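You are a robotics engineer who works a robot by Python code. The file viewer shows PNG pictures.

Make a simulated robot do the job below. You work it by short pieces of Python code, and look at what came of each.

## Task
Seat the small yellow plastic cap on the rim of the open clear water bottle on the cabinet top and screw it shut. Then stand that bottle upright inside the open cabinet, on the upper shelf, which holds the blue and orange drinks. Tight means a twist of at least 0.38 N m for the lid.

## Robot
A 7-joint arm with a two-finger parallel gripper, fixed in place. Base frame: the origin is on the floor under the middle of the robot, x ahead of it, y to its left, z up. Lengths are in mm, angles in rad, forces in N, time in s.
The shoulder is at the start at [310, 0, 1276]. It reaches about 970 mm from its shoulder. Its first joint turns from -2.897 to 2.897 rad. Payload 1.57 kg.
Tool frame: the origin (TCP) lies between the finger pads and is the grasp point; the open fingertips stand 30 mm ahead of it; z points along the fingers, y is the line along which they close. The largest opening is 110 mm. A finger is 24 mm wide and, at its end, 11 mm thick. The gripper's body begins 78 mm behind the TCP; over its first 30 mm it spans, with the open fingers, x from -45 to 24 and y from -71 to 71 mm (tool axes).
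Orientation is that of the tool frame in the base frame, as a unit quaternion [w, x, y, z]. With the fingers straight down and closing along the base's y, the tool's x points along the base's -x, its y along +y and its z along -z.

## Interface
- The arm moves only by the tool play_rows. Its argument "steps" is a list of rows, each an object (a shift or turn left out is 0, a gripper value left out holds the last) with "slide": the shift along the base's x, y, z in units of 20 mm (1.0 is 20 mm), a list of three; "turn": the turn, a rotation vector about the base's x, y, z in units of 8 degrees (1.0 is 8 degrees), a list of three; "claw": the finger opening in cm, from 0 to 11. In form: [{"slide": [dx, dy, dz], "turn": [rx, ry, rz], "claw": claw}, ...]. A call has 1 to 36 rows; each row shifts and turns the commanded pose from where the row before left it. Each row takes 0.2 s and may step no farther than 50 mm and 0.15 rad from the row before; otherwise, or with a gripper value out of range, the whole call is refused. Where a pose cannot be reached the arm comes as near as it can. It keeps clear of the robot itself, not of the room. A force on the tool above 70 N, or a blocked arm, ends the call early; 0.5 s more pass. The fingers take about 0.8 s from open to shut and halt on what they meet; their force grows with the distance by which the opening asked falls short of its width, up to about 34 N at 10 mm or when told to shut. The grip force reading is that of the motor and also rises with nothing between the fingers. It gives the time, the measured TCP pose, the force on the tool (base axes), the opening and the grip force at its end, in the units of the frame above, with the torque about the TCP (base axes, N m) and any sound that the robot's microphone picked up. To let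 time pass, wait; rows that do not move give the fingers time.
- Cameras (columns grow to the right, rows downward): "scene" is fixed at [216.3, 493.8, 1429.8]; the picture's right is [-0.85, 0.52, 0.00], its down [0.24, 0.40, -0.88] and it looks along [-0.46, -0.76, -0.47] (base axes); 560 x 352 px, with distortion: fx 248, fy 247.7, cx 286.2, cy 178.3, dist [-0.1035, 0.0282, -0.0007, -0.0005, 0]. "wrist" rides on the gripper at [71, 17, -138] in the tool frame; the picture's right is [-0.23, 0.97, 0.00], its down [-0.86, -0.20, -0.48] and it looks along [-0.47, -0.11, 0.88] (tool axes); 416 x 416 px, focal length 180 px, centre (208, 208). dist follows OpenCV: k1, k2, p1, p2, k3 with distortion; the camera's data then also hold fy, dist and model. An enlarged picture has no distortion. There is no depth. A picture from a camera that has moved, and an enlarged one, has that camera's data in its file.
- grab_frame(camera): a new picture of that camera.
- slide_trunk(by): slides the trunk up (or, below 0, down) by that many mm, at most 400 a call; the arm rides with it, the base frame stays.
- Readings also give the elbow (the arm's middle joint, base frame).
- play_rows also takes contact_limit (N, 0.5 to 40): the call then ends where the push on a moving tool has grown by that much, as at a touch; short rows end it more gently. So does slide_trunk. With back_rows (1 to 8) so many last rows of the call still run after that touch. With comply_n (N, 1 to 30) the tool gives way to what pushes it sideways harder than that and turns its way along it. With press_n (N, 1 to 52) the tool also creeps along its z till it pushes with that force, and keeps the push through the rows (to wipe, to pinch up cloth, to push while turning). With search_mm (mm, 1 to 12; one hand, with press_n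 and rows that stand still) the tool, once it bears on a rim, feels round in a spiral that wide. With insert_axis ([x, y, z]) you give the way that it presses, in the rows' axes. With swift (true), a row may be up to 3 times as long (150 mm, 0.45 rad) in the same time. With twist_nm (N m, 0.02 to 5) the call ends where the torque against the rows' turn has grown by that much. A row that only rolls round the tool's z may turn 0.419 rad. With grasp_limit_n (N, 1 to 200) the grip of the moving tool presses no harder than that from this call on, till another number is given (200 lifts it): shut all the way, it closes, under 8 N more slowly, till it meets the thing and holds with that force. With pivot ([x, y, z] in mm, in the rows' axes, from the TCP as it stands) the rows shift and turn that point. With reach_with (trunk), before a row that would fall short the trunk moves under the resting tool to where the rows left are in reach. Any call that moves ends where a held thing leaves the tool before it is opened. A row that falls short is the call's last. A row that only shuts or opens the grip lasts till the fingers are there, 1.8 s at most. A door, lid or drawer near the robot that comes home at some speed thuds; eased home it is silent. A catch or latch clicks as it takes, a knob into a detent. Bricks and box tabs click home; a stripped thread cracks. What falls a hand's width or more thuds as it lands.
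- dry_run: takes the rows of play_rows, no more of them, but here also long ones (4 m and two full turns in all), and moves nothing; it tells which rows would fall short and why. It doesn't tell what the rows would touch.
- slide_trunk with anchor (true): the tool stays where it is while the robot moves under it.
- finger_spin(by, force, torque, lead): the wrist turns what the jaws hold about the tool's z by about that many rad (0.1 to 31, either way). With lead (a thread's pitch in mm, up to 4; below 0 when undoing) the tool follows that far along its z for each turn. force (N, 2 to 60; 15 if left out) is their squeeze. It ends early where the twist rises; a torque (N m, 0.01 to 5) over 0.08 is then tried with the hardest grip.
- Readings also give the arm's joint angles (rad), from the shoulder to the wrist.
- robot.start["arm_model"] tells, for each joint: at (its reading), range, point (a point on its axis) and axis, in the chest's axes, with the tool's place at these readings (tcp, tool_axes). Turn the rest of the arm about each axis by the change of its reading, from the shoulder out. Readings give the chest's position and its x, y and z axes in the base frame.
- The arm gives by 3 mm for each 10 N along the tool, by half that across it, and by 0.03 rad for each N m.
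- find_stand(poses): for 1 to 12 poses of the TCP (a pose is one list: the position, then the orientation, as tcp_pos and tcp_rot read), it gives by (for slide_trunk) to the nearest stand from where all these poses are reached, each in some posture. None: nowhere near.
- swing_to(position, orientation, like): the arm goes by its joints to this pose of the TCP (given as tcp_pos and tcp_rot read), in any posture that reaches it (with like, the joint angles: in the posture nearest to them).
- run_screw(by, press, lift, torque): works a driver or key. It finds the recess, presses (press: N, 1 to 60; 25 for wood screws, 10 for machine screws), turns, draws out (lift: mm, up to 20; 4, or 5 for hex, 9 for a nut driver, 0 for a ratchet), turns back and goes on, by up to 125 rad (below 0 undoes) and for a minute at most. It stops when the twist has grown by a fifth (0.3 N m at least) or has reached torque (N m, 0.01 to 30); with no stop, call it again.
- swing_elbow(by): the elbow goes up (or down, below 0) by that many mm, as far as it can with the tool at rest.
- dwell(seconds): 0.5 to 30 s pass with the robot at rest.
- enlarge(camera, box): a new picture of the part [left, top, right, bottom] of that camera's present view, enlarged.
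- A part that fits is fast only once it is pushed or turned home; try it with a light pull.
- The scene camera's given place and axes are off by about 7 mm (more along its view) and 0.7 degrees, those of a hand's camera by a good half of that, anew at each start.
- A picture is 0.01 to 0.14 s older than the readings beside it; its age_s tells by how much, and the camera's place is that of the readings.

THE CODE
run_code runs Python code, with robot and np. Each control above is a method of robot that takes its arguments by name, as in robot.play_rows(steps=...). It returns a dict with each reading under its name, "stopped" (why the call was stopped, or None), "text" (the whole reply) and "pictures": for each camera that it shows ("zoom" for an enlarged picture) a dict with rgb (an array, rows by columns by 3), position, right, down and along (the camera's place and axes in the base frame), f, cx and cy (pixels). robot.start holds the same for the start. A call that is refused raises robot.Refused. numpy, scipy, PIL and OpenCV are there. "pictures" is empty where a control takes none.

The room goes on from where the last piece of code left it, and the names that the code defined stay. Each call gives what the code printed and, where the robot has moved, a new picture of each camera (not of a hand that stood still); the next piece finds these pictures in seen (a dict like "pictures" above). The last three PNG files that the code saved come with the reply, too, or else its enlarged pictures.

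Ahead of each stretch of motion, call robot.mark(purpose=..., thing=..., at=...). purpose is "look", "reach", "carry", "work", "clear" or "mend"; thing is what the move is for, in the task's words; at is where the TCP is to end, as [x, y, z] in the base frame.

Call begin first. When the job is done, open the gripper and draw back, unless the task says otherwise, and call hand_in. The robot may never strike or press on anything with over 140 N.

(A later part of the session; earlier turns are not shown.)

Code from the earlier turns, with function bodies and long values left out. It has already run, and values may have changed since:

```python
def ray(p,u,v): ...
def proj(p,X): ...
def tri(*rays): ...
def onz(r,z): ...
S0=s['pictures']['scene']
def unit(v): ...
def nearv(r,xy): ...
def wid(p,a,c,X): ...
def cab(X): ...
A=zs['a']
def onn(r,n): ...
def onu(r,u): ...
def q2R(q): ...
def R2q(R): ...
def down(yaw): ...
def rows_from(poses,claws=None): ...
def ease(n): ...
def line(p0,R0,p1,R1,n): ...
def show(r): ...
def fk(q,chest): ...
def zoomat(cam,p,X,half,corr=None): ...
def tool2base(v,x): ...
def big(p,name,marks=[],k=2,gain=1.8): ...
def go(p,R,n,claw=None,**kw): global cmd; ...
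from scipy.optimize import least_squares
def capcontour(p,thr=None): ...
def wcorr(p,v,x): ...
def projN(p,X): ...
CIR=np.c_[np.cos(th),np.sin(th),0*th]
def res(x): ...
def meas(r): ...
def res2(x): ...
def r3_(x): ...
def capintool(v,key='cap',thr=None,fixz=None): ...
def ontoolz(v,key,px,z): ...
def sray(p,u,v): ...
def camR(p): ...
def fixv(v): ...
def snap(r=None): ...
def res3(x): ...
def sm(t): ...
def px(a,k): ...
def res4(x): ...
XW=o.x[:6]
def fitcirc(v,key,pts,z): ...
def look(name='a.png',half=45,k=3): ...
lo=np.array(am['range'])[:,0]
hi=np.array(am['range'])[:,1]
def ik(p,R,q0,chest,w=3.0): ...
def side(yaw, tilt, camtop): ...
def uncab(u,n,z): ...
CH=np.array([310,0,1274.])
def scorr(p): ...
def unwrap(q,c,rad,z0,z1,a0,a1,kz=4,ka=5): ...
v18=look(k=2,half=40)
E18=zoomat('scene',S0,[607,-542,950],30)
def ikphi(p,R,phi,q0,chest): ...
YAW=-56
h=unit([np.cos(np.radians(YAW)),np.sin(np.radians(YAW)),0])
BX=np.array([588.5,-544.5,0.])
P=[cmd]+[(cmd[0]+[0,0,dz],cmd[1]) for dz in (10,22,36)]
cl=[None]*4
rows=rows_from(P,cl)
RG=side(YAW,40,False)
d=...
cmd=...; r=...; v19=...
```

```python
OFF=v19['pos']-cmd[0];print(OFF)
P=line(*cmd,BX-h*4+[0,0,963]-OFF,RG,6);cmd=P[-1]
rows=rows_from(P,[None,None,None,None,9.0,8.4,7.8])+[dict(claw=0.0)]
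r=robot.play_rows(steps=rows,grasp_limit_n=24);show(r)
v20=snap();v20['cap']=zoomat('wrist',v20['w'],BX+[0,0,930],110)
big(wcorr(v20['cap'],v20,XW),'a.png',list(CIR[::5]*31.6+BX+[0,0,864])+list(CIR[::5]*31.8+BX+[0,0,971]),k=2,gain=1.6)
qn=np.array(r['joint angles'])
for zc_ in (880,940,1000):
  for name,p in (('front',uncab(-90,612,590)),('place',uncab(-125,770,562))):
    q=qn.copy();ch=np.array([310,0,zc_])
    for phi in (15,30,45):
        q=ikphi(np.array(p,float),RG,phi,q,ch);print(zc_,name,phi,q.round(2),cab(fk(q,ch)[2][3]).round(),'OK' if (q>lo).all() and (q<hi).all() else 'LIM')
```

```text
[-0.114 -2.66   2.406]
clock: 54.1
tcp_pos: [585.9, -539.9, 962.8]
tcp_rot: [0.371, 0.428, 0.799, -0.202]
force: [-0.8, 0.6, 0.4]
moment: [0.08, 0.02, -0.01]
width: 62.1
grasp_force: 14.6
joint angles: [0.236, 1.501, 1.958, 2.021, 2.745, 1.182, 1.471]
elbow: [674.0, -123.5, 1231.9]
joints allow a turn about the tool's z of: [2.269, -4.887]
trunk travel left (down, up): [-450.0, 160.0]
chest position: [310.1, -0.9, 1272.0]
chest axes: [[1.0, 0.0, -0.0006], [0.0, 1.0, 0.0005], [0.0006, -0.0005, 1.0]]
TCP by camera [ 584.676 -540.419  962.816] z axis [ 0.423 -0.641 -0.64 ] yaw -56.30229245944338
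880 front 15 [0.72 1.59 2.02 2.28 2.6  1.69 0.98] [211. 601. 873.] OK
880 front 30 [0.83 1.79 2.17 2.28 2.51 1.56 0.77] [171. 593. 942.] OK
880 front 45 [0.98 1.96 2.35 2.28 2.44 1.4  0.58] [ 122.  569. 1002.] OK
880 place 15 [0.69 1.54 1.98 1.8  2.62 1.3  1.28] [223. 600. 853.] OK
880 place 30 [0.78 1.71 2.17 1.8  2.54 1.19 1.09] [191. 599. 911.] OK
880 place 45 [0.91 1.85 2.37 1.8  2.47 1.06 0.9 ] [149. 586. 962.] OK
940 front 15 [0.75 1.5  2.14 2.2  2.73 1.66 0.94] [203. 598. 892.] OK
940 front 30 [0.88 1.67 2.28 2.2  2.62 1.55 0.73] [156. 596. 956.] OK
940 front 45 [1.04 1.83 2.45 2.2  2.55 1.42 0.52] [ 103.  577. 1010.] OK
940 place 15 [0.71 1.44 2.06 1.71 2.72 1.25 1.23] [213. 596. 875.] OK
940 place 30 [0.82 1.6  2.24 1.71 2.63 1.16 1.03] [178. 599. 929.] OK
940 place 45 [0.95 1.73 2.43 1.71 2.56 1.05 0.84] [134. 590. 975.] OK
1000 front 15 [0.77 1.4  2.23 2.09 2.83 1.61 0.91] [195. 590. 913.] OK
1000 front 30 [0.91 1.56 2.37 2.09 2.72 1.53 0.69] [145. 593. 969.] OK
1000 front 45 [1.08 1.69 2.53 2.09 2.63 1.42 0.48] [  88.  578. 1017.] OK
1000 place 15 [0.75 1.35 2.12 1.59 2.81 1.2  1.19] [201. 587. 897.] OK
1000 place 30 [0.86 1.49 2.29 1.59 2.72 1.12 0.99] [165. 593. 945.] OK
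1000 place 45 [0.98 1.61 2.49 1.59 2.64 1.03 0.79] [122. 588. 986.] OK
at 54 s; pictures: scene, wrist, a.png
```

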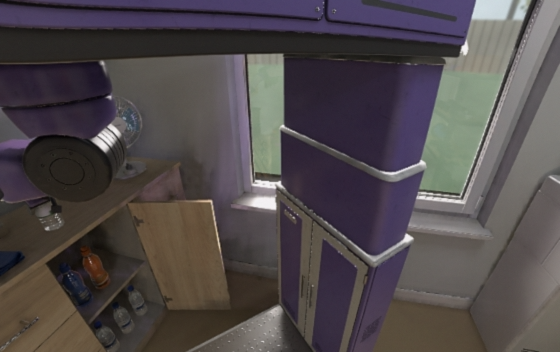

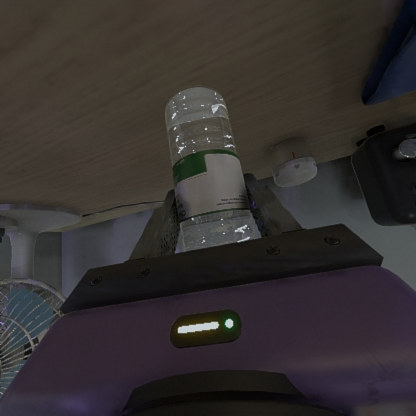

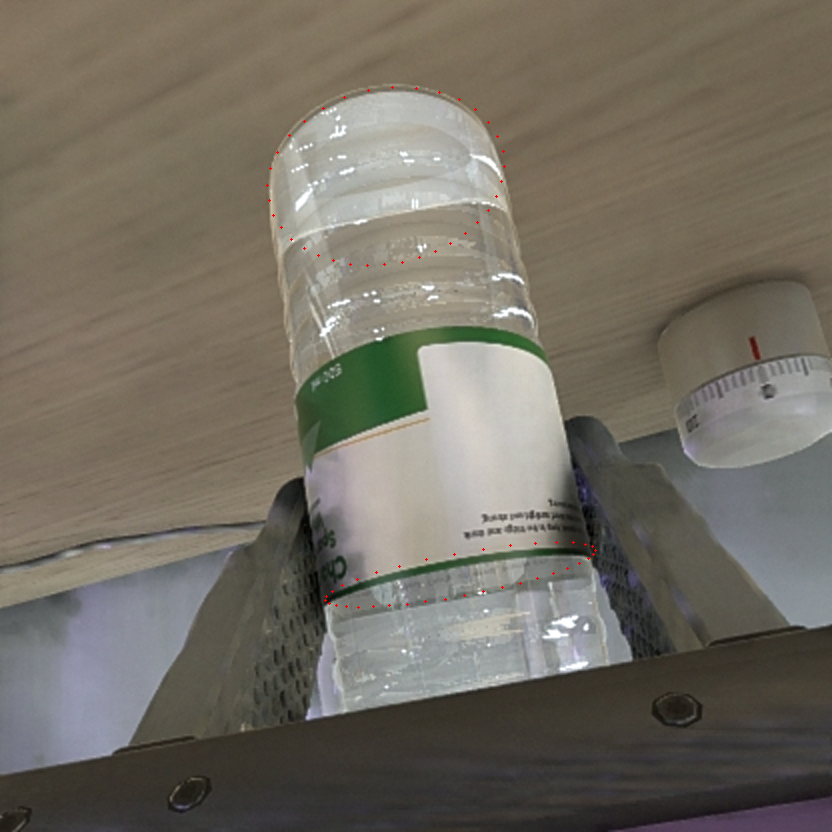

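```python
robot.mark(purpose='carry',thing='clear water bottle',at=[float(a) for a in uncab(-125,768,562)])
p0=cmd[0].copy();p1=uncab(-85,605,p0[2]+20)
P=[cmd,cmd];n=13
for i in range(1,n+1):
    t=i/n;P.append((np.r_[p0[:2]+(p1-p0)[:2]*sm((t-0.1)/0.9),p0[2]+20*sm(t/0.3)],RG))
r=robot.play_rows(steps=rows_from(P));show(r);cmd=P[-1]
v21=snap();print(cab(v21['pos']),cab(np.array(r['elbow'])))
BT=v20['R'].inv().apply(np.r_[CIR[::5]*31.6+BX+[0,0,864],CIR[::5]*31.8+BX+[0,0,971]]-v20['pos'])
big(wcorr(v21['w'],v21,XW),'a.png',list(tool2base(v21,BT))+[uncab(u,669,859.5) for u in range(-300,200,10)],k=3,gain=1.8)
```

```text
clock: 57.4
tcp_pos: [368.0, -491.0, 980.5]
tcp_rot: [0.371, 0.427, 0.799, -0.202]
force: [0.0, 0.3, -4.1]
moment: [0.01, -0.04, -0.04]
width: 61.4
grasp_force: 18.8
joint angles: [0.716, 1.588, 2.033, 2.306, 2.621, 1.703, 0.965]
elbow: [576.2, -275.3, 1264.5]
joints allow a turn about the tool's z of: [1.745, -4.363]
trunk travel left (down, up): [-450.0, 160.0]
chest position: [309.2, -1.0, 1274.7]
chest axes: [[1.0, 0.0, -0.0005], [0.0, 1.0, 0.0008], [0.0005, -0.0008, 1.0]]
TCP by camera [ 366.084 -490.437  979.905] z axis [ 0.422 -0.64  -0.642] yaw -56.24748099965805
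[-87.931 605.652 979.905] [ 212.768  602.101 1264.5  ]
at 57 s; pictures: scene, wrist, a.png
```

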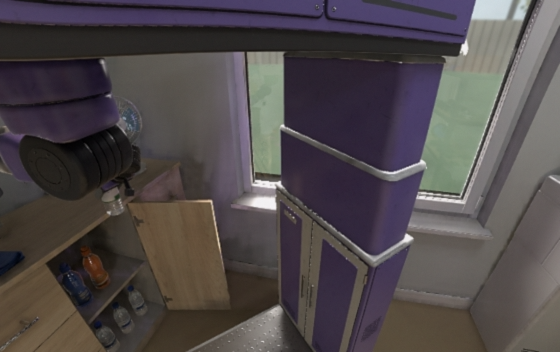

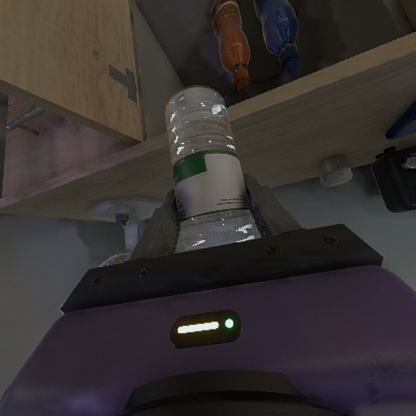

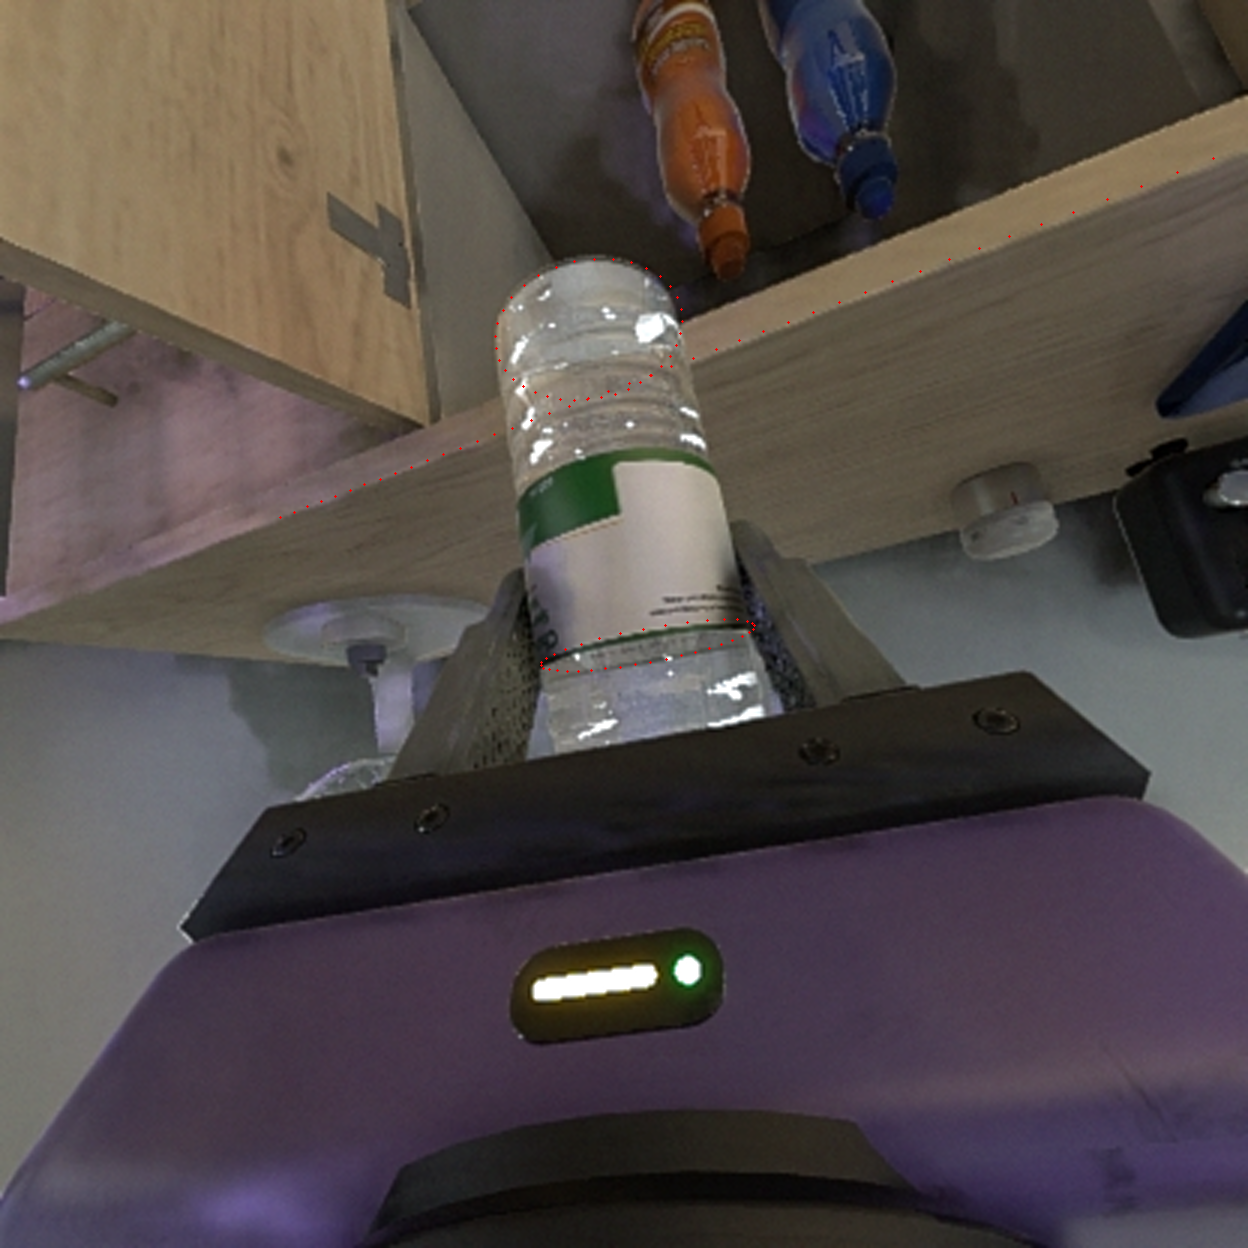

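```python
def links(q,ch):
    t,R,P=fk(q,ch);a=unit(P[5]-P[4]);A_=P[4]+a*((P[3]-P[4])@a);b=unit(P[2]-P[1]);B_=P[1]+b*((P[3]-P[1])@b)
    return np.array([cab(x) for x in np.r_[np.linspace(P[1],B_,30),np.linspace(A_,P[5],40)]])
def boxd(X,lo_,hi_): return np.linalg.norm(np.maximum(0,np.maximum(np.array(lo_)-X,X-np.array(hi_))),axis=1)
def clr(q,ch):
    X=links(q,ch);d1=boxd(X,[-700,669,835],[700,1100,860]);d2=boxd(X,[150,675,0],[700,1100,835]);d3=boxd(X,[260,636,700],[480,680,720])
    return round(d1.min()),int(d1.argmin()),round(d2.min()),round(d3.min())
qn=np.array(r['joint angles'])
for zc_ in (900,950,1000,1050,1100):
    q=qn.copy();ch=np.array([310,0,zc_])
    for phi in (10,20,30,40,50):
        q=ikphi(uncab(-122,757,562),RG,phi,q,ch);print(zc_,phi,q.round(2),cab(fk(q,ch)[2][3]).round(),'OK' if (q>lo).all() and (q<hi).all() else 'LIM',clr(q,ch))
G=robot.enlarge(camera='scene',box=[0,100,190,230])['pictures']['zoom']
X=links(qn,np.array(r['chest position']))
big(scorr(G),'a.png',[uncab(*x) for x in X],k=3,gain=1.5)
Wc=wcorr(v21['w'],v21,XW)
print('orange top',[cab(a) if i==0 else a for i,a in enumerate(tri(ray(Wc,*px((731,260),3)),sray(A,253,50)))])
print('blue top',[cab(a) if i==0 else a for i,a in enumerate(tri(ray(Wc,*px((876,201),3)),sray(A,185,101)))])
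print('shelf corner',[cab(a) if i==0 else a for i,a in enumerate(tri(ray(Wc,*px((409,11),3)),sray(A,425,82)))])
```

```text
900 10 [0.66 1.45 1.96 1.82 2.7  1.35 1.31] [231. 597. 840.] OK (36, 30, 41, 117)
900 20 [0.72 1.57 2.07 1.82 2.63 1.28 1.17] [212. 601. 881.] OK (35, 31, 50, 163)
900 30 [0.79 1.68 2.19 1.82 2.58 1.21 1.04] [187. 600. 919.] OK (48, 38, 70, 206)
900 40 [0.87 1.78 2.32 1.82 2.53 1.13 0.91] [159. 593. 953.] OK (60, 43, 103, 245)
900 50 [0.97 1.86 2.46 1.82 2.49 1.04 0.78] [127. 581. 983.] OK (71, 47, 139, 278)
950 10 [0.69 1.37 2.02 1.74 2.78 1.3  1.27] [223. 591. 860.] OK (42, 30, 50, 135)
950 20 [0.75 1.48 2.13 1.74 2.71 1.25 1.13] [202. 597. 898.] OK (43, 34, 57, 178)
950 30 [0.82 1.59 2.25 1.74 2.66 1.19 1.  ] [177. 599. 933.] OK (51, 40, 79, 219)
950 40 [0.91 1.68 2.38 1.74 2.61 1.12 0.87] [148. 594. 965.] OK (60, 44, 112, 255)
950 50 [1.   1.76 2.51 1.74 2.57 1.04 0.73] [116. 585. 992.] OK (70, 47, 145, 286)
1000 10 [0.71 1.3  2.07 1.64 2.85 1.25 1.23] [213. 582. 880.] OK (51, 30, 64, 155)
1000 20 [0.78 1.4  2.19 1.64 2.79 1.21 1.1 ] [192. 590. 914.] OK (52, 37, 69, 194)
1000 30 [0.85 1.49 2.3  1.64 2.73 1.15 0.96] [166. 594. 946.] OK (57, 42, 91, 231)
1000 40 [0.94 1.58 2.43 1.64 2.67 1.1  0.83] [137. 592. 975.] OK (63, 45, 121, 264)
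1000 50 [1.03 1.65 2.56 1.64 2.63 1.03 0.7 ] [ 105.  584. 1000.] OK (71, 48, 153, 293)
1050 10 [0.74 1.22 2.11 1.52 2.92 1.18 1.2 ] [201. 570. 900.] LIM (67, 34, 78, 176)
1050 20 [0.81 1.31 2.23 1.52 2.85 1.15 1.06] [180. 580. 930.] OK (64, 39, 84, 210)
1050 30 [0.89 1.39 2.34 1.52 2.79 1.11 0.93] [155. 584. 958.] OK (65, 43, 105, 243)
1050 40 [0.97 1.47 2.46 1.52 2.73 1.06 0.8 ] [126. 584. 984.] OK (68, 46, 132, 273)
1050 50 [1.06 1.54 2.59 1.52 2.68 1.01 0.67] [  96.  578. 1006.] LIM (74, 48, 160, 299)
1100 10 [0.79 1.13 2.14 1.37 2.98 1.11 1.16] [187. 555. 920.] LIM (83, 38, 95, 199)
1100 20 [0.85 1.22 2.25 1.37 2.91 1.09 1.03] [167. 565. 946.] LIM (76, 42, 103, 227)
1100 30 [0.93 1.29 2.37 1.37 2.84 1.06 0.9 ] [143. 570. 970.] OK (75, 45, 121, 255)
1100 40 [1.01 1.36 2.49 1.37 2.78 1.02 0.78] [116. 571. 992.] OK (76, 47, 144, 282)
1100 50 [1.1  1.42 2.61 1.37 2.72 0.97 0.65] [  88.  567. 1011.] LIM (80, 49, 169, 304)
orange top [array([-28.673, 801.898, 700.56 ]), [0.1, 0.1]]
blue top [array([ 69.382, 809.98 , 693.976]), [1.2, 1.2]]
shelf corner [array([-207.763,  715.316,  465.867]), [0.5, 0.5]]
at 57 s; pictures: a.png
```

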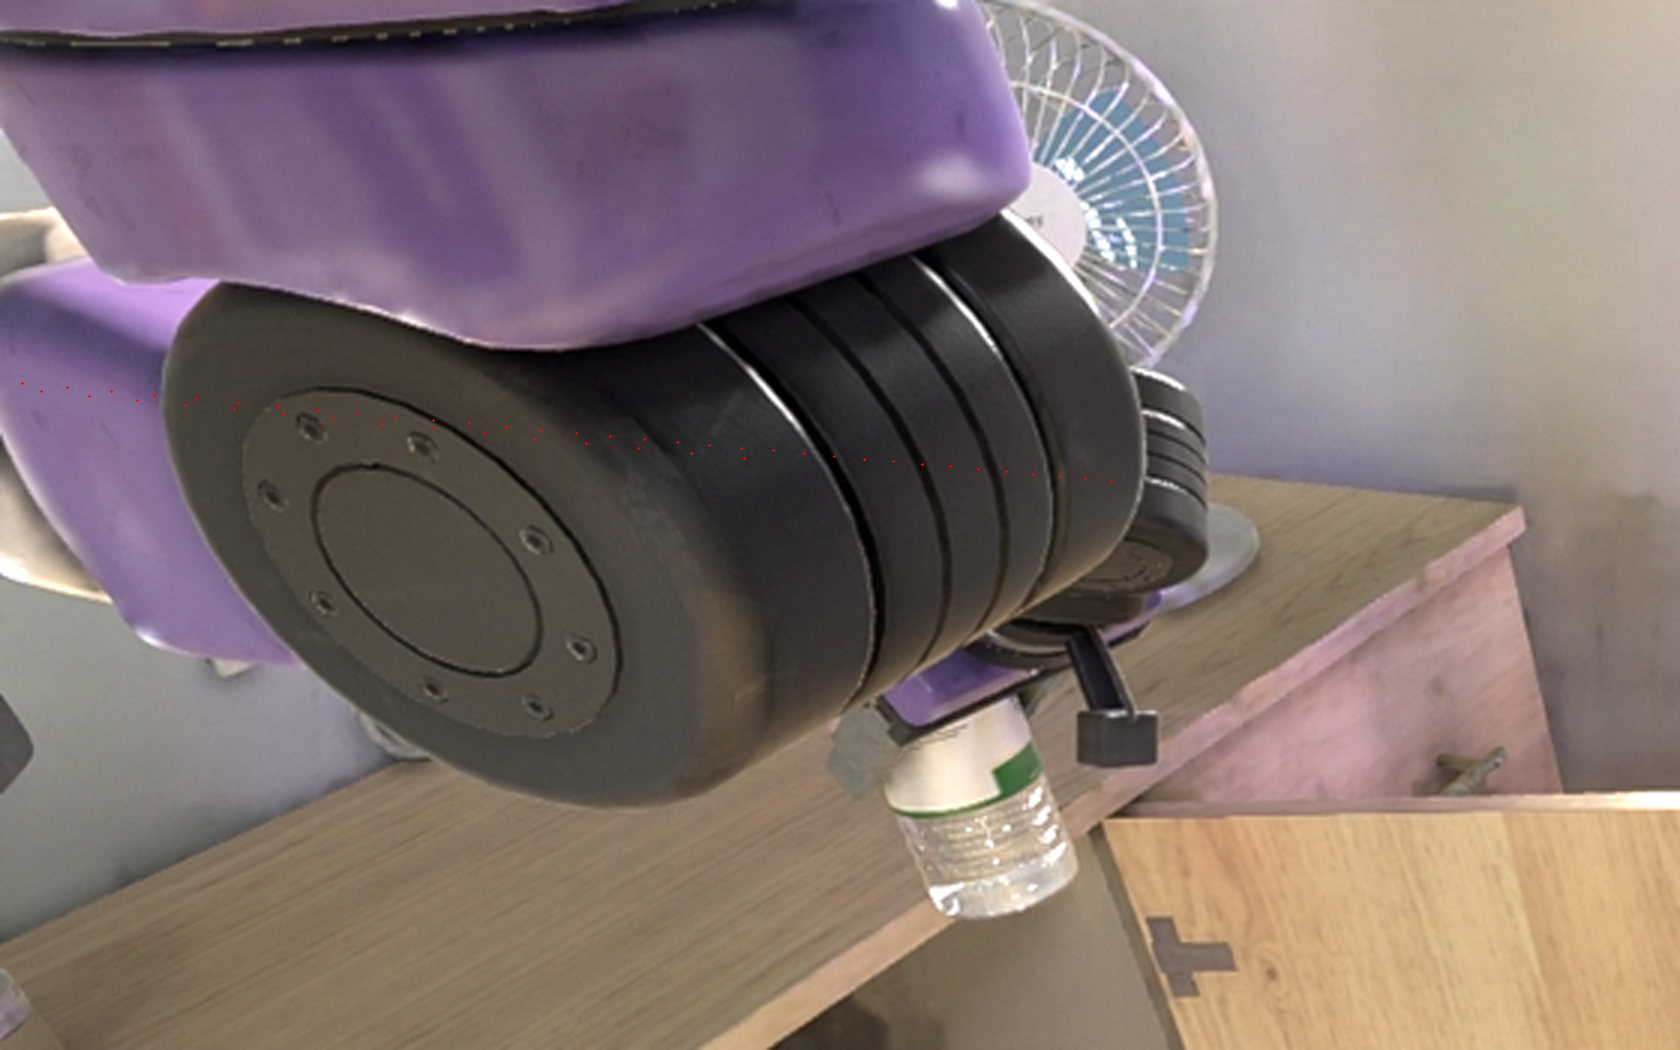

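```python
print(G['f'])
for yaw in (-56,-45):
 for zc_ in (1080,1120,1160,1190):
    q=qn.copy();ch=np.array([310,0,zc_])
    for phi in (20,30,40,50):
        q=ikphi(uncab(-130,757,569),side(yaw,40,False),phi,q,ch);ok=(q>lo).all() and (q<hi).all()
        q2=ikphi(uncab(-105,640,610),side(yaw,40,False),phi,q,ch);ok2=(q2>lo).all() and (q2<hi).all()
        print(yaw,zc_,phi,q[[2,4]].round(2),cab(fk(q,ch)[2][3]).round(),ok,clr(q,ch),'| front',q2[[2,4]].round(2),ok2,clr(q2,ch))
```

```text
604.8
-56 1080 20 [2.23 2.87] [166. 572. 944.] False (71, 42, 99, 228) | front [2.31 2.86] False (103, 36, 128, 252)
-56 1080 30 [2.35 2.8 ] [142. 577. 970.] True (71, 45, 121, 259) | front [2.41 2.79] True (118, 41, 157, 289)
-56 1080 40 [2.47 2.74] [115. 576. 994.] True (74, 48, 147, 287) | front [2.51 2.72] True (133, 44, 190, 321)
-56 1080 50 [2.6  2.68] [  86.  571. 1014.] False (79, 50, 174, 311) | front [2.63 2.66] False (147, 47, 223, 347)
-56 1120 20 [2.25 2.91] [155. 558. 956.] False (82, 44, 116, 242) | front [2.35 2.91] False (116, 38, 141, 264)
-56 1120 30 [2.37 2.84] [132. 563. 979.] True (80, 47, 134, 269) | front [2.44 2.84] True (127, 42, 168, 298)
-56 1120 40 [2.49 2.77] [ 107.  564. 1000.] True (81, 49, 157, 294) | front [2.55 2.76] True (139, 45, 198, 327)
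-56 1120 50 [2.61 2.71] [  80.  560. 1018.] False (84, 50, 181, 315) | front [2.65 2.7 ] False (151, 48, 229, 350)
-56 1160 20 [2.26 2.95] [142. 540. 968.] False (93, 47, 135, 258) | front [2.38 2.96] False (129, 40, 157, 277)
-56 1160 30 [2.38 2.87] [121. 545. 987.] False (90, 48, 150, 280) | front [2.47 2.88] False (137, 43, 180, 306)
-56 1160 40 [2.5 2.8] [  98.  546. 1005.] True (90, 50, 169, 301) | front [2.57 2.8 ] False (146, 46, 207, 332)
-56 1160 50 [2.62 2.73] [  74.  543. 1020.] False (92, 51, 189, 319) | front [2.68 2.73] False (157, 48, 235, 353)
-56 1190 20 [2.25 2.98] [129. 523. 977.] False (101, 53, 151, 271) | front [2.39 2.99] False (140, 41, 169, 286)
-56 1190 30 [2.37 2.9 ] [111. 528. 993.] False (98, 53, 163, 289) | front [2.49 2.9 ] False (145, 44, 190, 313)
-56 1190 40 [2.5  2.82] [  91.  529. 1007.] True (97, 54, 179, 307) | front [2.59 2.82] False (153, 47, 214, 337)
-56 1190 50 [2.63 2.74] [  70.  527. 1020.] False (98, 55, 196, 322) | front [2.69 2.75] False (162, 49, 239, 356)
-45 1080 20 [2.21 2.73] [132. 565. 942.] True (77, 42, 118, 250) | front [2.28 2.7 ] True (109, 36, 141, 275)
-45 1080 30 [2.33 2.64] [110. 567. 967.] True (78, 45, 143, 283) | front [2.38 2.61] True (125, 41, 178, 315)
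-45 1080 40 [2.46 2.55] [ 85. 565. 990.] True (81, 48, 171, 313) | front [2.49 2.52] True (141, 44, 215, 350)
-45 1080 50 [2.59 2.46] [  58.  558. 1009.] False (87, 50, 200, 338) | front [2.61 2.45] False (156, 47, 251, 377)
-45 1120 20 [2.22 2.77] [121. 549. 954.] True (88, 44, 137, 266) | front [2.32 2.75] True (122, 38, 157, 288)
-45 1120 30 [2.35 2.67] [100. 552. 976.] True (87, 47, 158, 294) | front [2.42 2.65] True (134, 42, 189, 324)
-45 1120 40 [2.47 2.58] [ 77. 551. 995.] True (89, 49, 183, 320) | front [2.52 2.56] True (147, 45, 224, 355)
-45 1120 50 [2.6  2.49] [  52.  545. 1012.] False (93, 50, 208, 343) | front [2.64 2.48] False (160, 48, 256, 380)
-45 1160 20 [2.22 2.8 ] [108. 528. 966.] True (101, 51, 159, 284) | front [2.34 2.78] True (135, 40, 174, 301)
-45 1160 30 [2.35 2.69] [ 89. 532. 983.] True (99, 52, 176, 306) | front [2.44 2.69] True (145, 43, 202, 333)
-45 1160 40 [2.48 2.59] [ 69. 531. 999.] True (99, 53, 196, 328) | front [2.55 2.59] True (155, 46, 233, 361)
-45 1160 50 [2.61 2.5 ] [  47.  527. 1013.] False (101, 55, 216, 347) | front [2.66 2.51] False (166, 49, 262, 383)
-45 1190 20 [2.21 2.81] [ 95. 508. 973.] True (109, 53, 178, 298) | front [2.36 2.81] True (147, 41, 187, 311)
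-45 1190 30 [2.34 2.7 ] [ 79. 511. 987.] True (107, 54, 191, 317) | front [2.46 2.71] True (153, 45, 212, 340)
-45 1190 40 [2.47 2.6 ] [  62.  511. 1000.] True (107, 55, 207, 334) | front [2.56 2.61] True (162, 47, 240, 365)
-45 1190 50 [2.61 2.49] [  44.  508. 1011.] False (108, 56, 224, 350) | front [2.67 2.52] False (171, 49, 267, 386)
at 57 s; pictures: none, as the robot has not moved
```

```python
r=robot.slide_trunk(by=-135);show(r);cmd=(cmd[0]-[0,0,135],cmd[1])
v22=snap();print(cab(v22['pos']),cab(cmd[0]),cab(np.array(r['elbow'])))
RP=side(-51,40,False)
P=line(*cmd,uncab(-104,640,612),RP,11)
d=robot.dry_run(steps=rows_from(P+[(uncab(-121,760,590),RP),(uncab(-121,760,560),RP),(uncab(-108,640,610),RP)]));print(d['text'])
if 'every row' in d['text'] and np.linalg.norm(v22['pos']-cmd[0])<8:
    r=robot.play_rows(steps=rows_from(P));show(r);cmd=P[-1]
    v23=snap();print(cab(v23['pos']),cab(np.array(r['elbow'])),clr(np.array(r['joint angles']),np.array(r['chest position'])))
    big(wcorr(v23['w'],v23,XW),'a.png',list(tool2base(v23,BT))+[uncab(u,715,466) for u in range(-208,150,10)]+[uncab(-208,n_,466) for n_ in range(715,1000,10)]+list(CIR[::5]*34+uncab(-29,802,470)),k=3,gain=2)
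```

```text
clock: 59.4
tcp_pos: [368.4, -489.5, 846.1]
tcp_rot: [0.371, 0.428, 0.799, -0.202]
force: [0.4, 0.2, -5.2]
moment: [0.06, -0.02, 0.0]
width: 61.4
grasp_force: 18.4
joint angles: [0.717, 1.595, 2.03, 2.309, 2.613, 1.703, 0.963]
elbow: [573.0, -278.4, 1130.6]
trunk travel left (down, up): [-315.0, 295.0]
chest position: [310.3, -1.2, 1137.2]
chest axes: [[1.0, 0.0, -0.0005], [0.0, 1.0, 0.0008], [0.0005, -0.0008, 1.0]]
TCP by camera [ 366.105 -489.569  845.573] z axis [ 0.421 -0.641 -0.642] yaw -56.13559612503953
[-87.303 605.053 845.573] [-85.    605.    845.594] [ 208.314  602.031 1130.6  ]
every row is in reach
clock: 62.7
tcp_pos: [378.3, -527.4, 612.5]
tcp_rot: [0.38, 0.394, 0.815, -0.189]
force: [0.5, 0.8, -4.0]
moment: [0.02, 0.01, 0.04]
width: 61.4
grasp_force: 19.1
joint angles: [0.927, 1.262, 2.367, 1.7, 2.864, 1.435, 0.757]
elbow: [502.9, -300.7, 997.7]
joints allow a turn about the tool's z of: [2.443, -3.665]
trunk travel left (down, up): [-315.0, 295.0]
chest position: [310.6, 0.0, 1139.5]
chest axes: [[1.0, 0.0, -0.0004], [0.0, 1.0, 0.0009], [0.0004, -0.0009, 1.0]]
TCP by camera [ 377.66  -527.76   611.967] z axis [ 0.474 -0.607 -0.638] yaw -51.26119817004201
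[-106.137  640.229  611.967] [142.977 568.231 997.7  ] (126, 40, 158, 285)
at 63 s; pictures: scene, wrist, a.png
```

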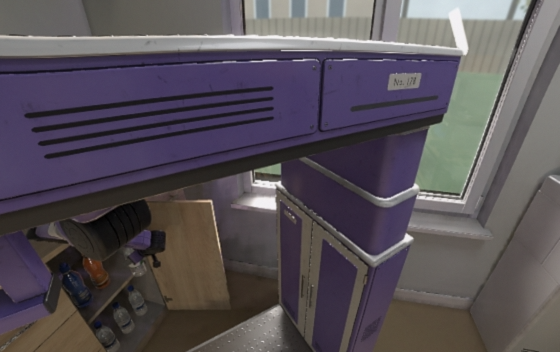

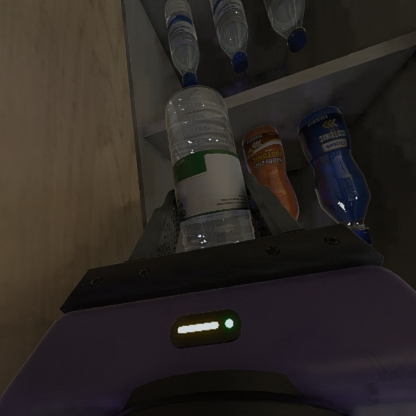

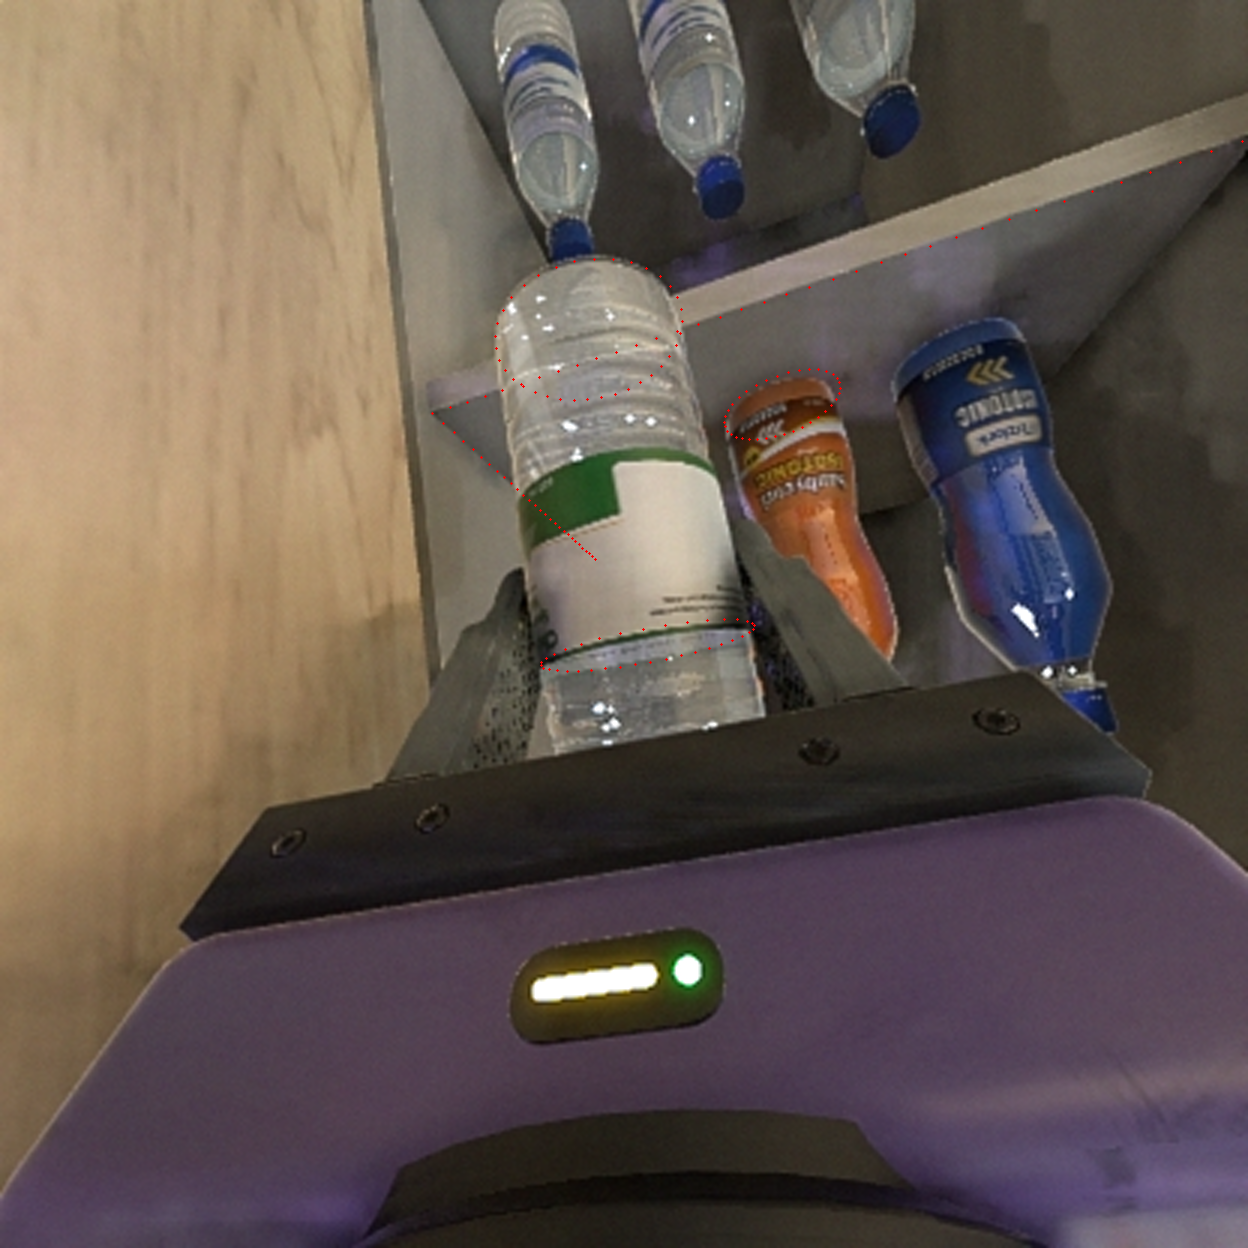

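```python
RP=side(-48,40,False)
P=line(*cmd,uncab(-121,763,580),RP,9)
d=robot.dry_run(steps=rows_from(P+[(uncab(-121,763,556),RP),(uncab(-112,620,610),RP)]));print(d['text'])
if 'every row' in d['text']:
    r=robot.play_rows(steps=rows_from(P));show(r);cmd=P[-1]
    v24=snap();c_=clr(np.array(r['joint angles']),np.array(r['chest position']));print(cab(v24['pos']),c_)
    if r['stopped'] is None and np.linalg.norm(v24['pos']-cmd[0])<6 and c_[0]>75:
        r=robot.play_rows(steps=[dict(slide=[0,0,-2/20])]*12,contact_limit=4.5);show(r)
    v25=snap();print(cab(v25['pos']),'base',cab(tool2base(v25,BT[:36].mean(0))))
    big(wcorr(v25['w'],v25,XW),'a.png',list(tool2base(v25,BT))+[uncab(u,715,466) for u in range(-208,150,10)],k=3,gain=2)
    H=robot.enlarge(camera='scene',box=[55,230,175,320])['pictures']['zoom'];big(H,'b.png',gain=1.6)
```

```text
every row is in reach
clock: 65.0
tcp_pos: [454.2, -627.5, 581.6]
tcp_rot: [0.385, 0.371, 0.826, -0.178]
force: [0.1, -0.1, -3.8]
moment: [0.05, 0.01, 0.03]
width: 61.4
grasp_force: 19.3
joint angles: [0.979, 1.222, 2.321, 1.237, 2.78, 1.094, 0.888]
elbow: [479.7, -306.3, 984.0]
joints allow a turn about the tool's z of: [2.269, -4.014]
trunk travel left (down, up): [-315.0, 295.0]
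chest position: [310.6, -0.1, 1139.5]
chest axes: [[1.0, 0.0, -0.0005], [0.0, 1.0, 0.001], [0.0005, -0.001, 1.0]]
TCP by camera [ 452.919 -628.278  581.347] z axis [ 0.507 -0.579 -0.638] yaw -48.12729923101849
[-123.997  764.522  581.347] (82, 49, 146, 281)
clock: 67.4
tcp_pos: [453.6, -628.4, 565.9]
tcp_rot: [0.387, 0.369, 0.826, -0.178]
force: [-0.5, -1.8, -1.0]
moment: [-0.05, 0.0, -0.02]
width: 61.4
grasp_force: 18.7
joint angles: [1.0, 1.187, 2.325, 1.18, 2.794, 1.072, 0.88]
elbow: [476.9, -305.8, 974.2]
joints allow a turn about the tool's z of: [2.269, -4.014]
trunk travel left (down, up): [-315.0, 295.0]
chest position: [310.6, -0.1, 1139.5]
chest axes: [[1.0, 0.0, -0.0004], [0.0, 1.0, 0.0009], [0.0004, -0.0009, 1.0]]
stopped in row 10: the force on the tool changed by as much as was asked; the commanded pose now lies on the row's line, as far along as the tool got
TCP by camera [ 452.233 -628.285  565.976] z axis [ 0.507 -0.581 -0.637] yaw -48.01892073475601
[-124.488  764.042  565.976] base [-124.351  770.022  467.183]
at 67 s; pictures: scene, wrist, a.png, b.png
```

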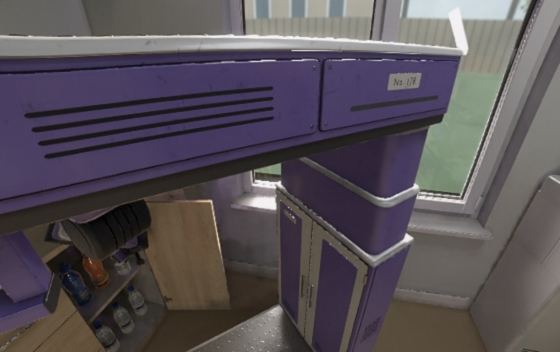

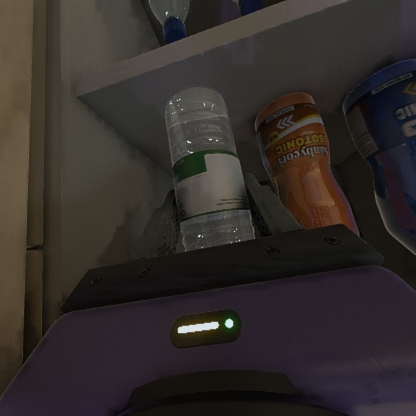

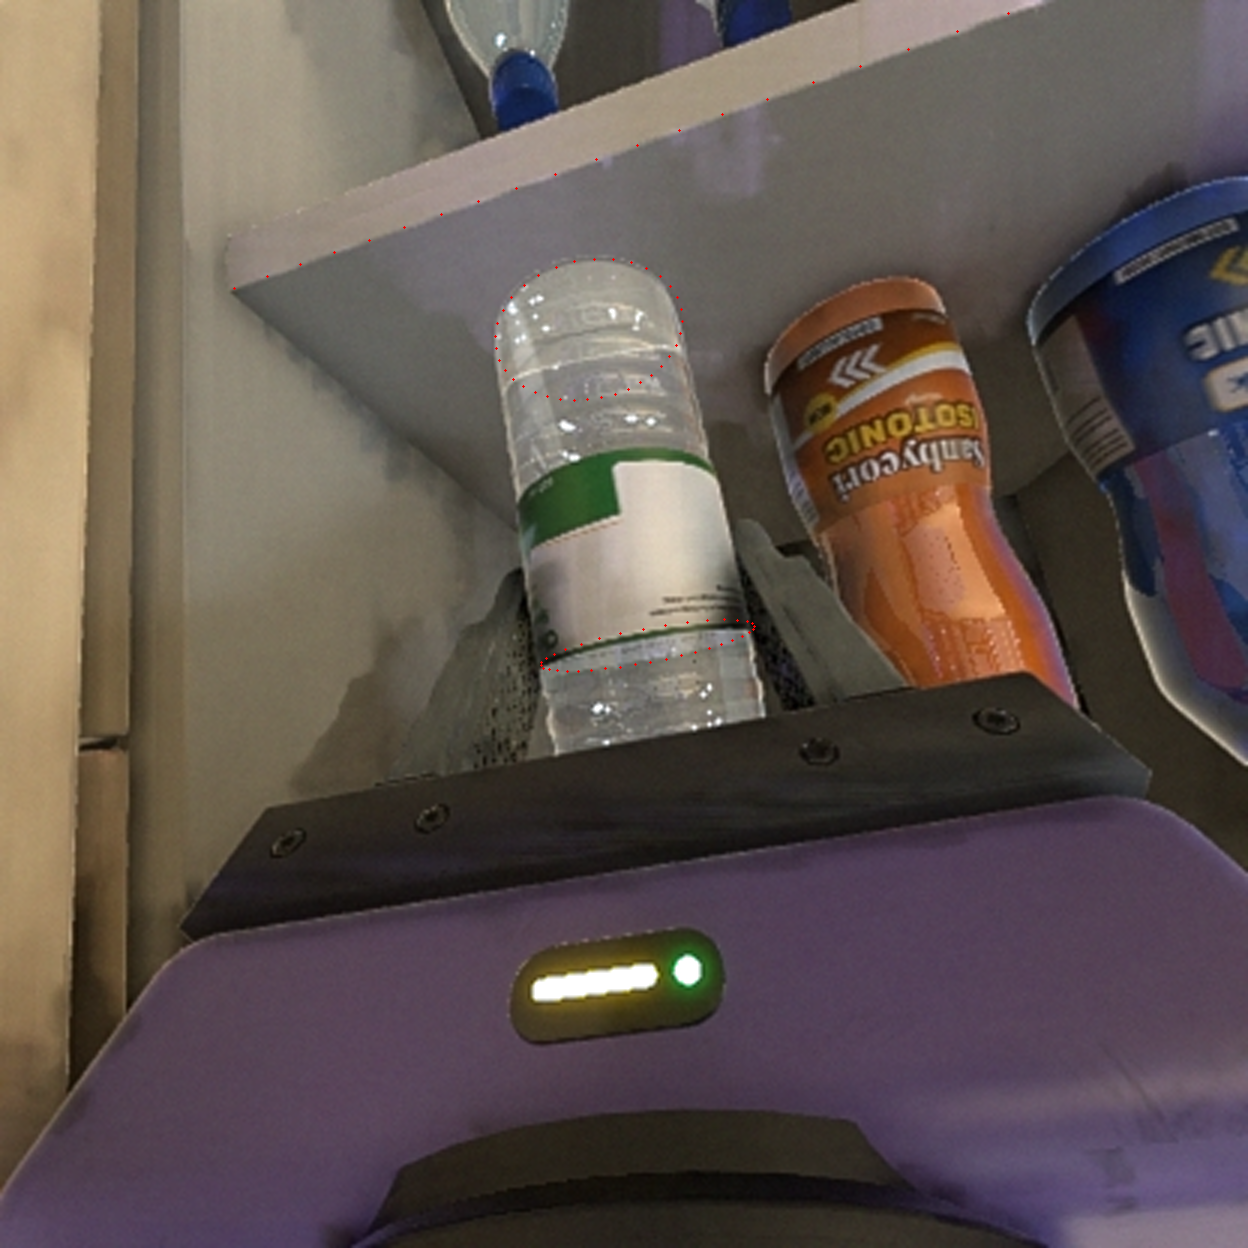

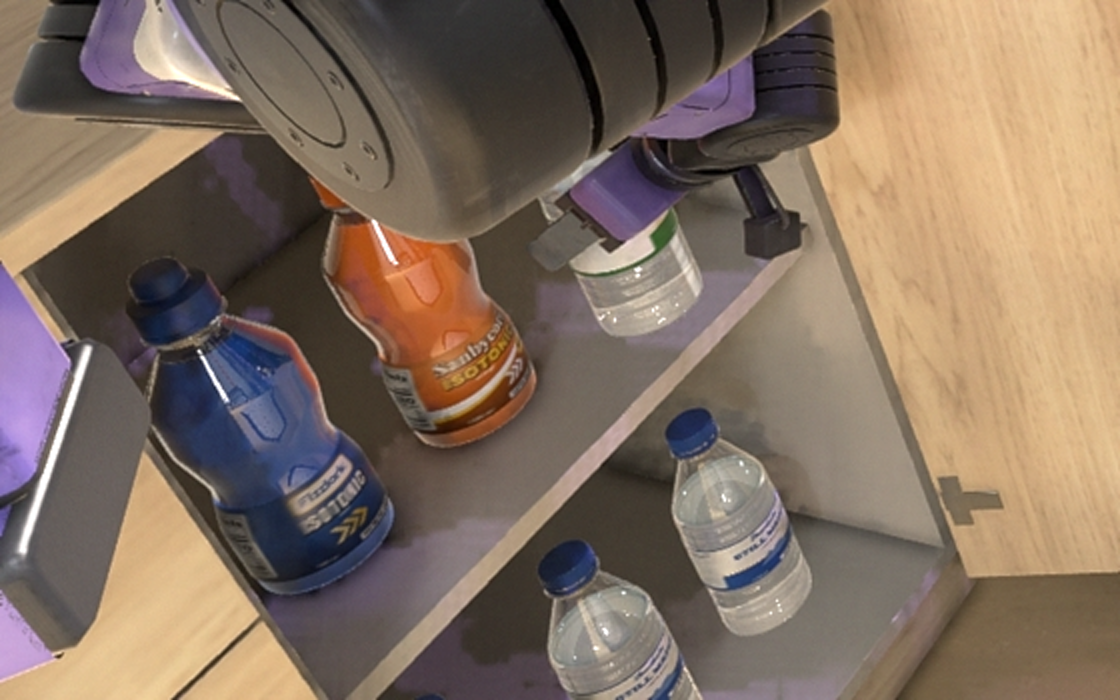

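```python
cmd=(v25['pos'].copy(),RP)
end=uncab(-116,610,615)
robot.mark(purpose='clear',thing='clear water bottle',at=[float(a) for a in end])
P=line(*cmd,end,RP,9)
rows=[dict(claw=7.9),{}]+rows_from(P)
d=robot.dry_run(steps=rows);print(d['text'])
if 'every row' in d['text']:
    r=robot.play_rows(steps=rows);show(r);cmd=P[-1]
    v26=snap()
    big(wcorr(v26['w'],v26,XW),'a.png',list(tool2base(v25,BT))+list(CIR[::5]*34+uncab(-29,802,470)),k=3,gain=2)
    H=robot.enlarge(camera='scene',box=[55,230,175,320])['pictures']['zoom'];big(H,'b.png',gain=1.6)
```

```text
every row is in reach
clock: 70.2
tcp_pos: [351.3, -514.3, 616.0]
tcp_rot: [0.385, 0.371, 0.826, -0.179]
force: [-0.2, -0.1, 0.7]
moment: [-0.02, 0.01, 0.04]
width: 79.5
grasp_force: 0.0
joint angles: [0.979, 1.23, 2.327, 1.716, 2.819, 1.536, 0.723]
elbow: [482.4, -304.4, 985.1]
joints allow a turn about the tool's z of: [2.443, -3.665]
trunk travel left (down, up): [-315.0, 295.0]
chest position: [310.5, 0.2, 1139.5]
chest axes: [[1.0, 0.0, -0.0003], [0.0, 1.0, 0.0007], [0.0003, -0.0007, 1.0]]
TCP by camera [ 349.547 -513.482  616.148] z axis [ 0.506 -0.581 -0.638] yaw -48.056843816730144
at 70 s; pictures: scene, wrist, a.png, b.png
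```

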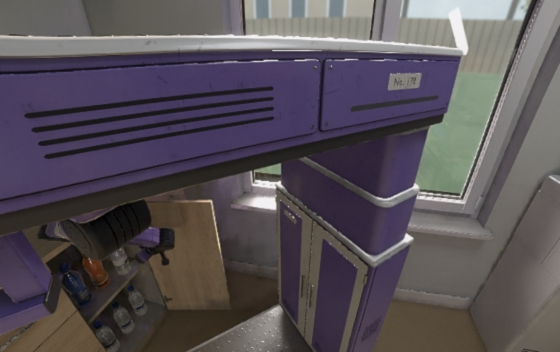

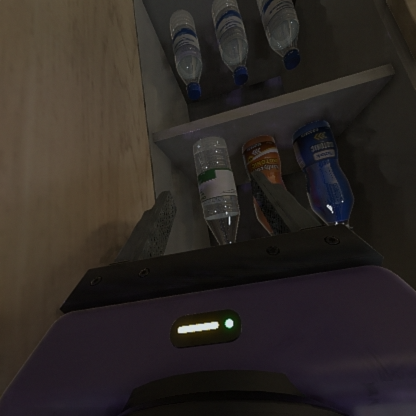

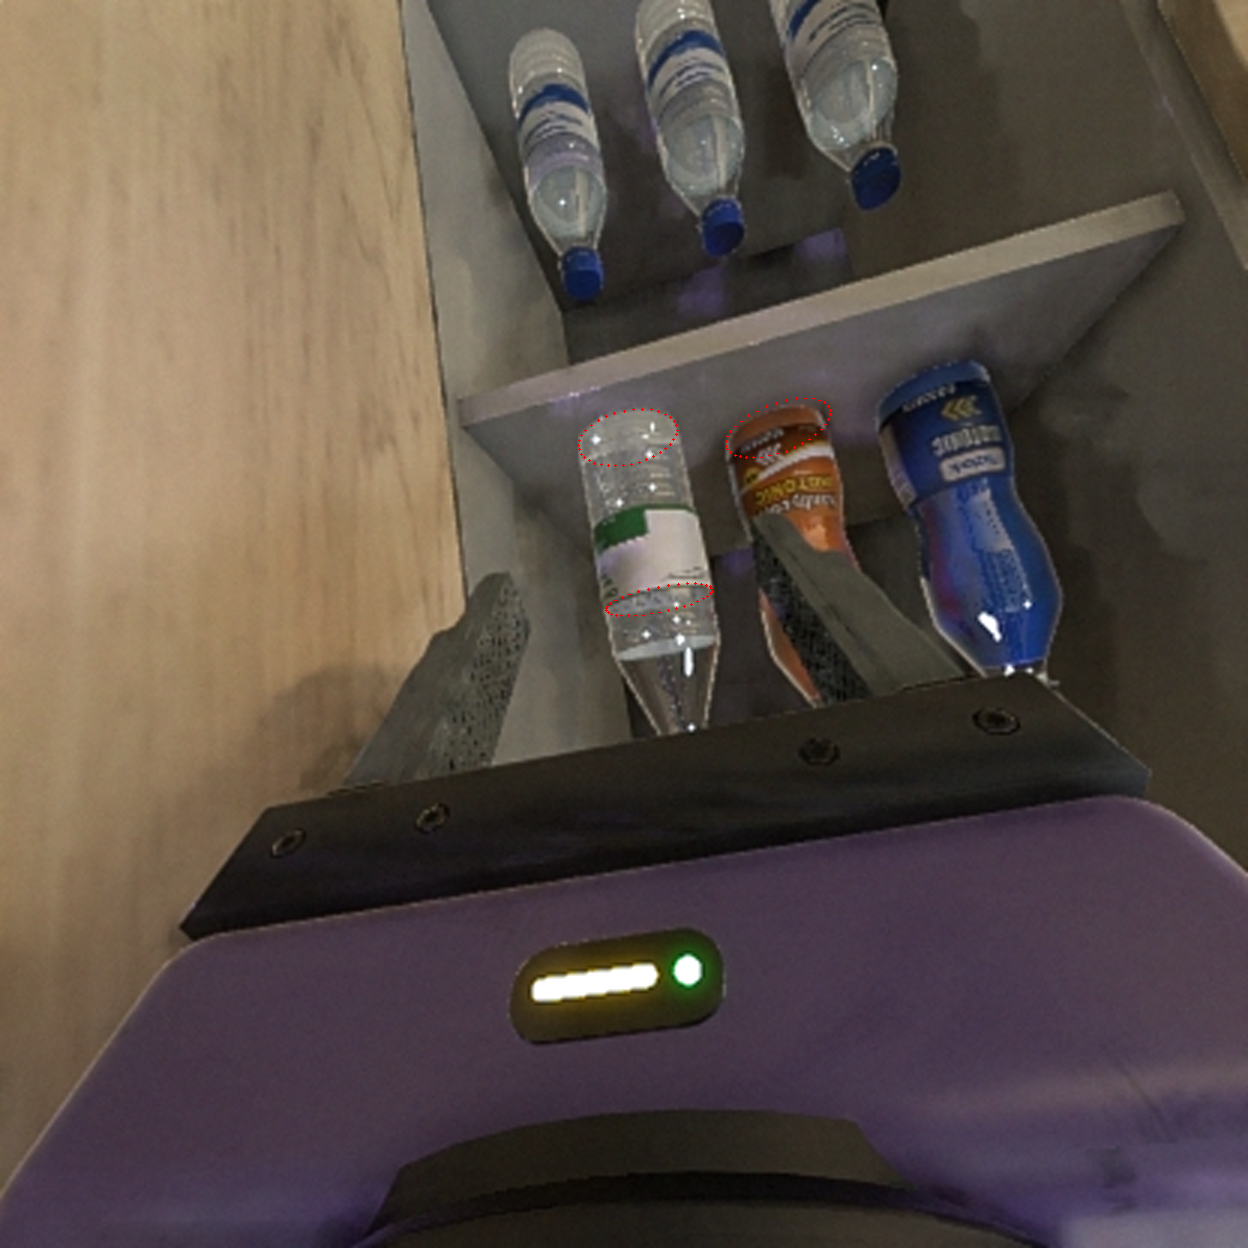

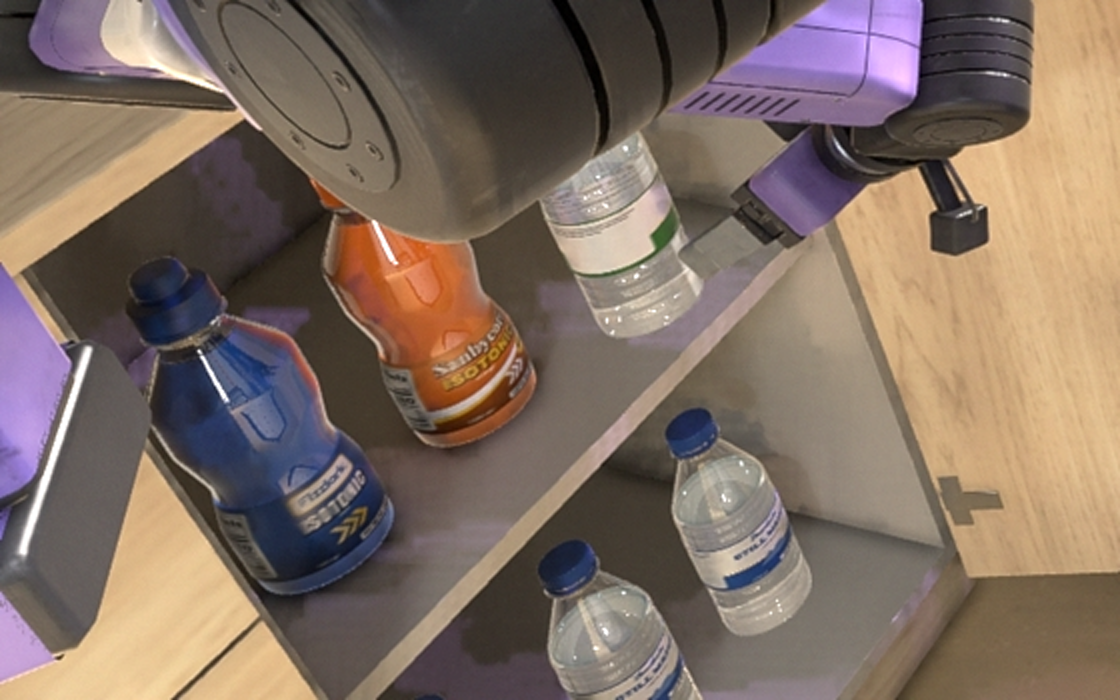

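Request:
hand_in()

```text
Handed in.
```

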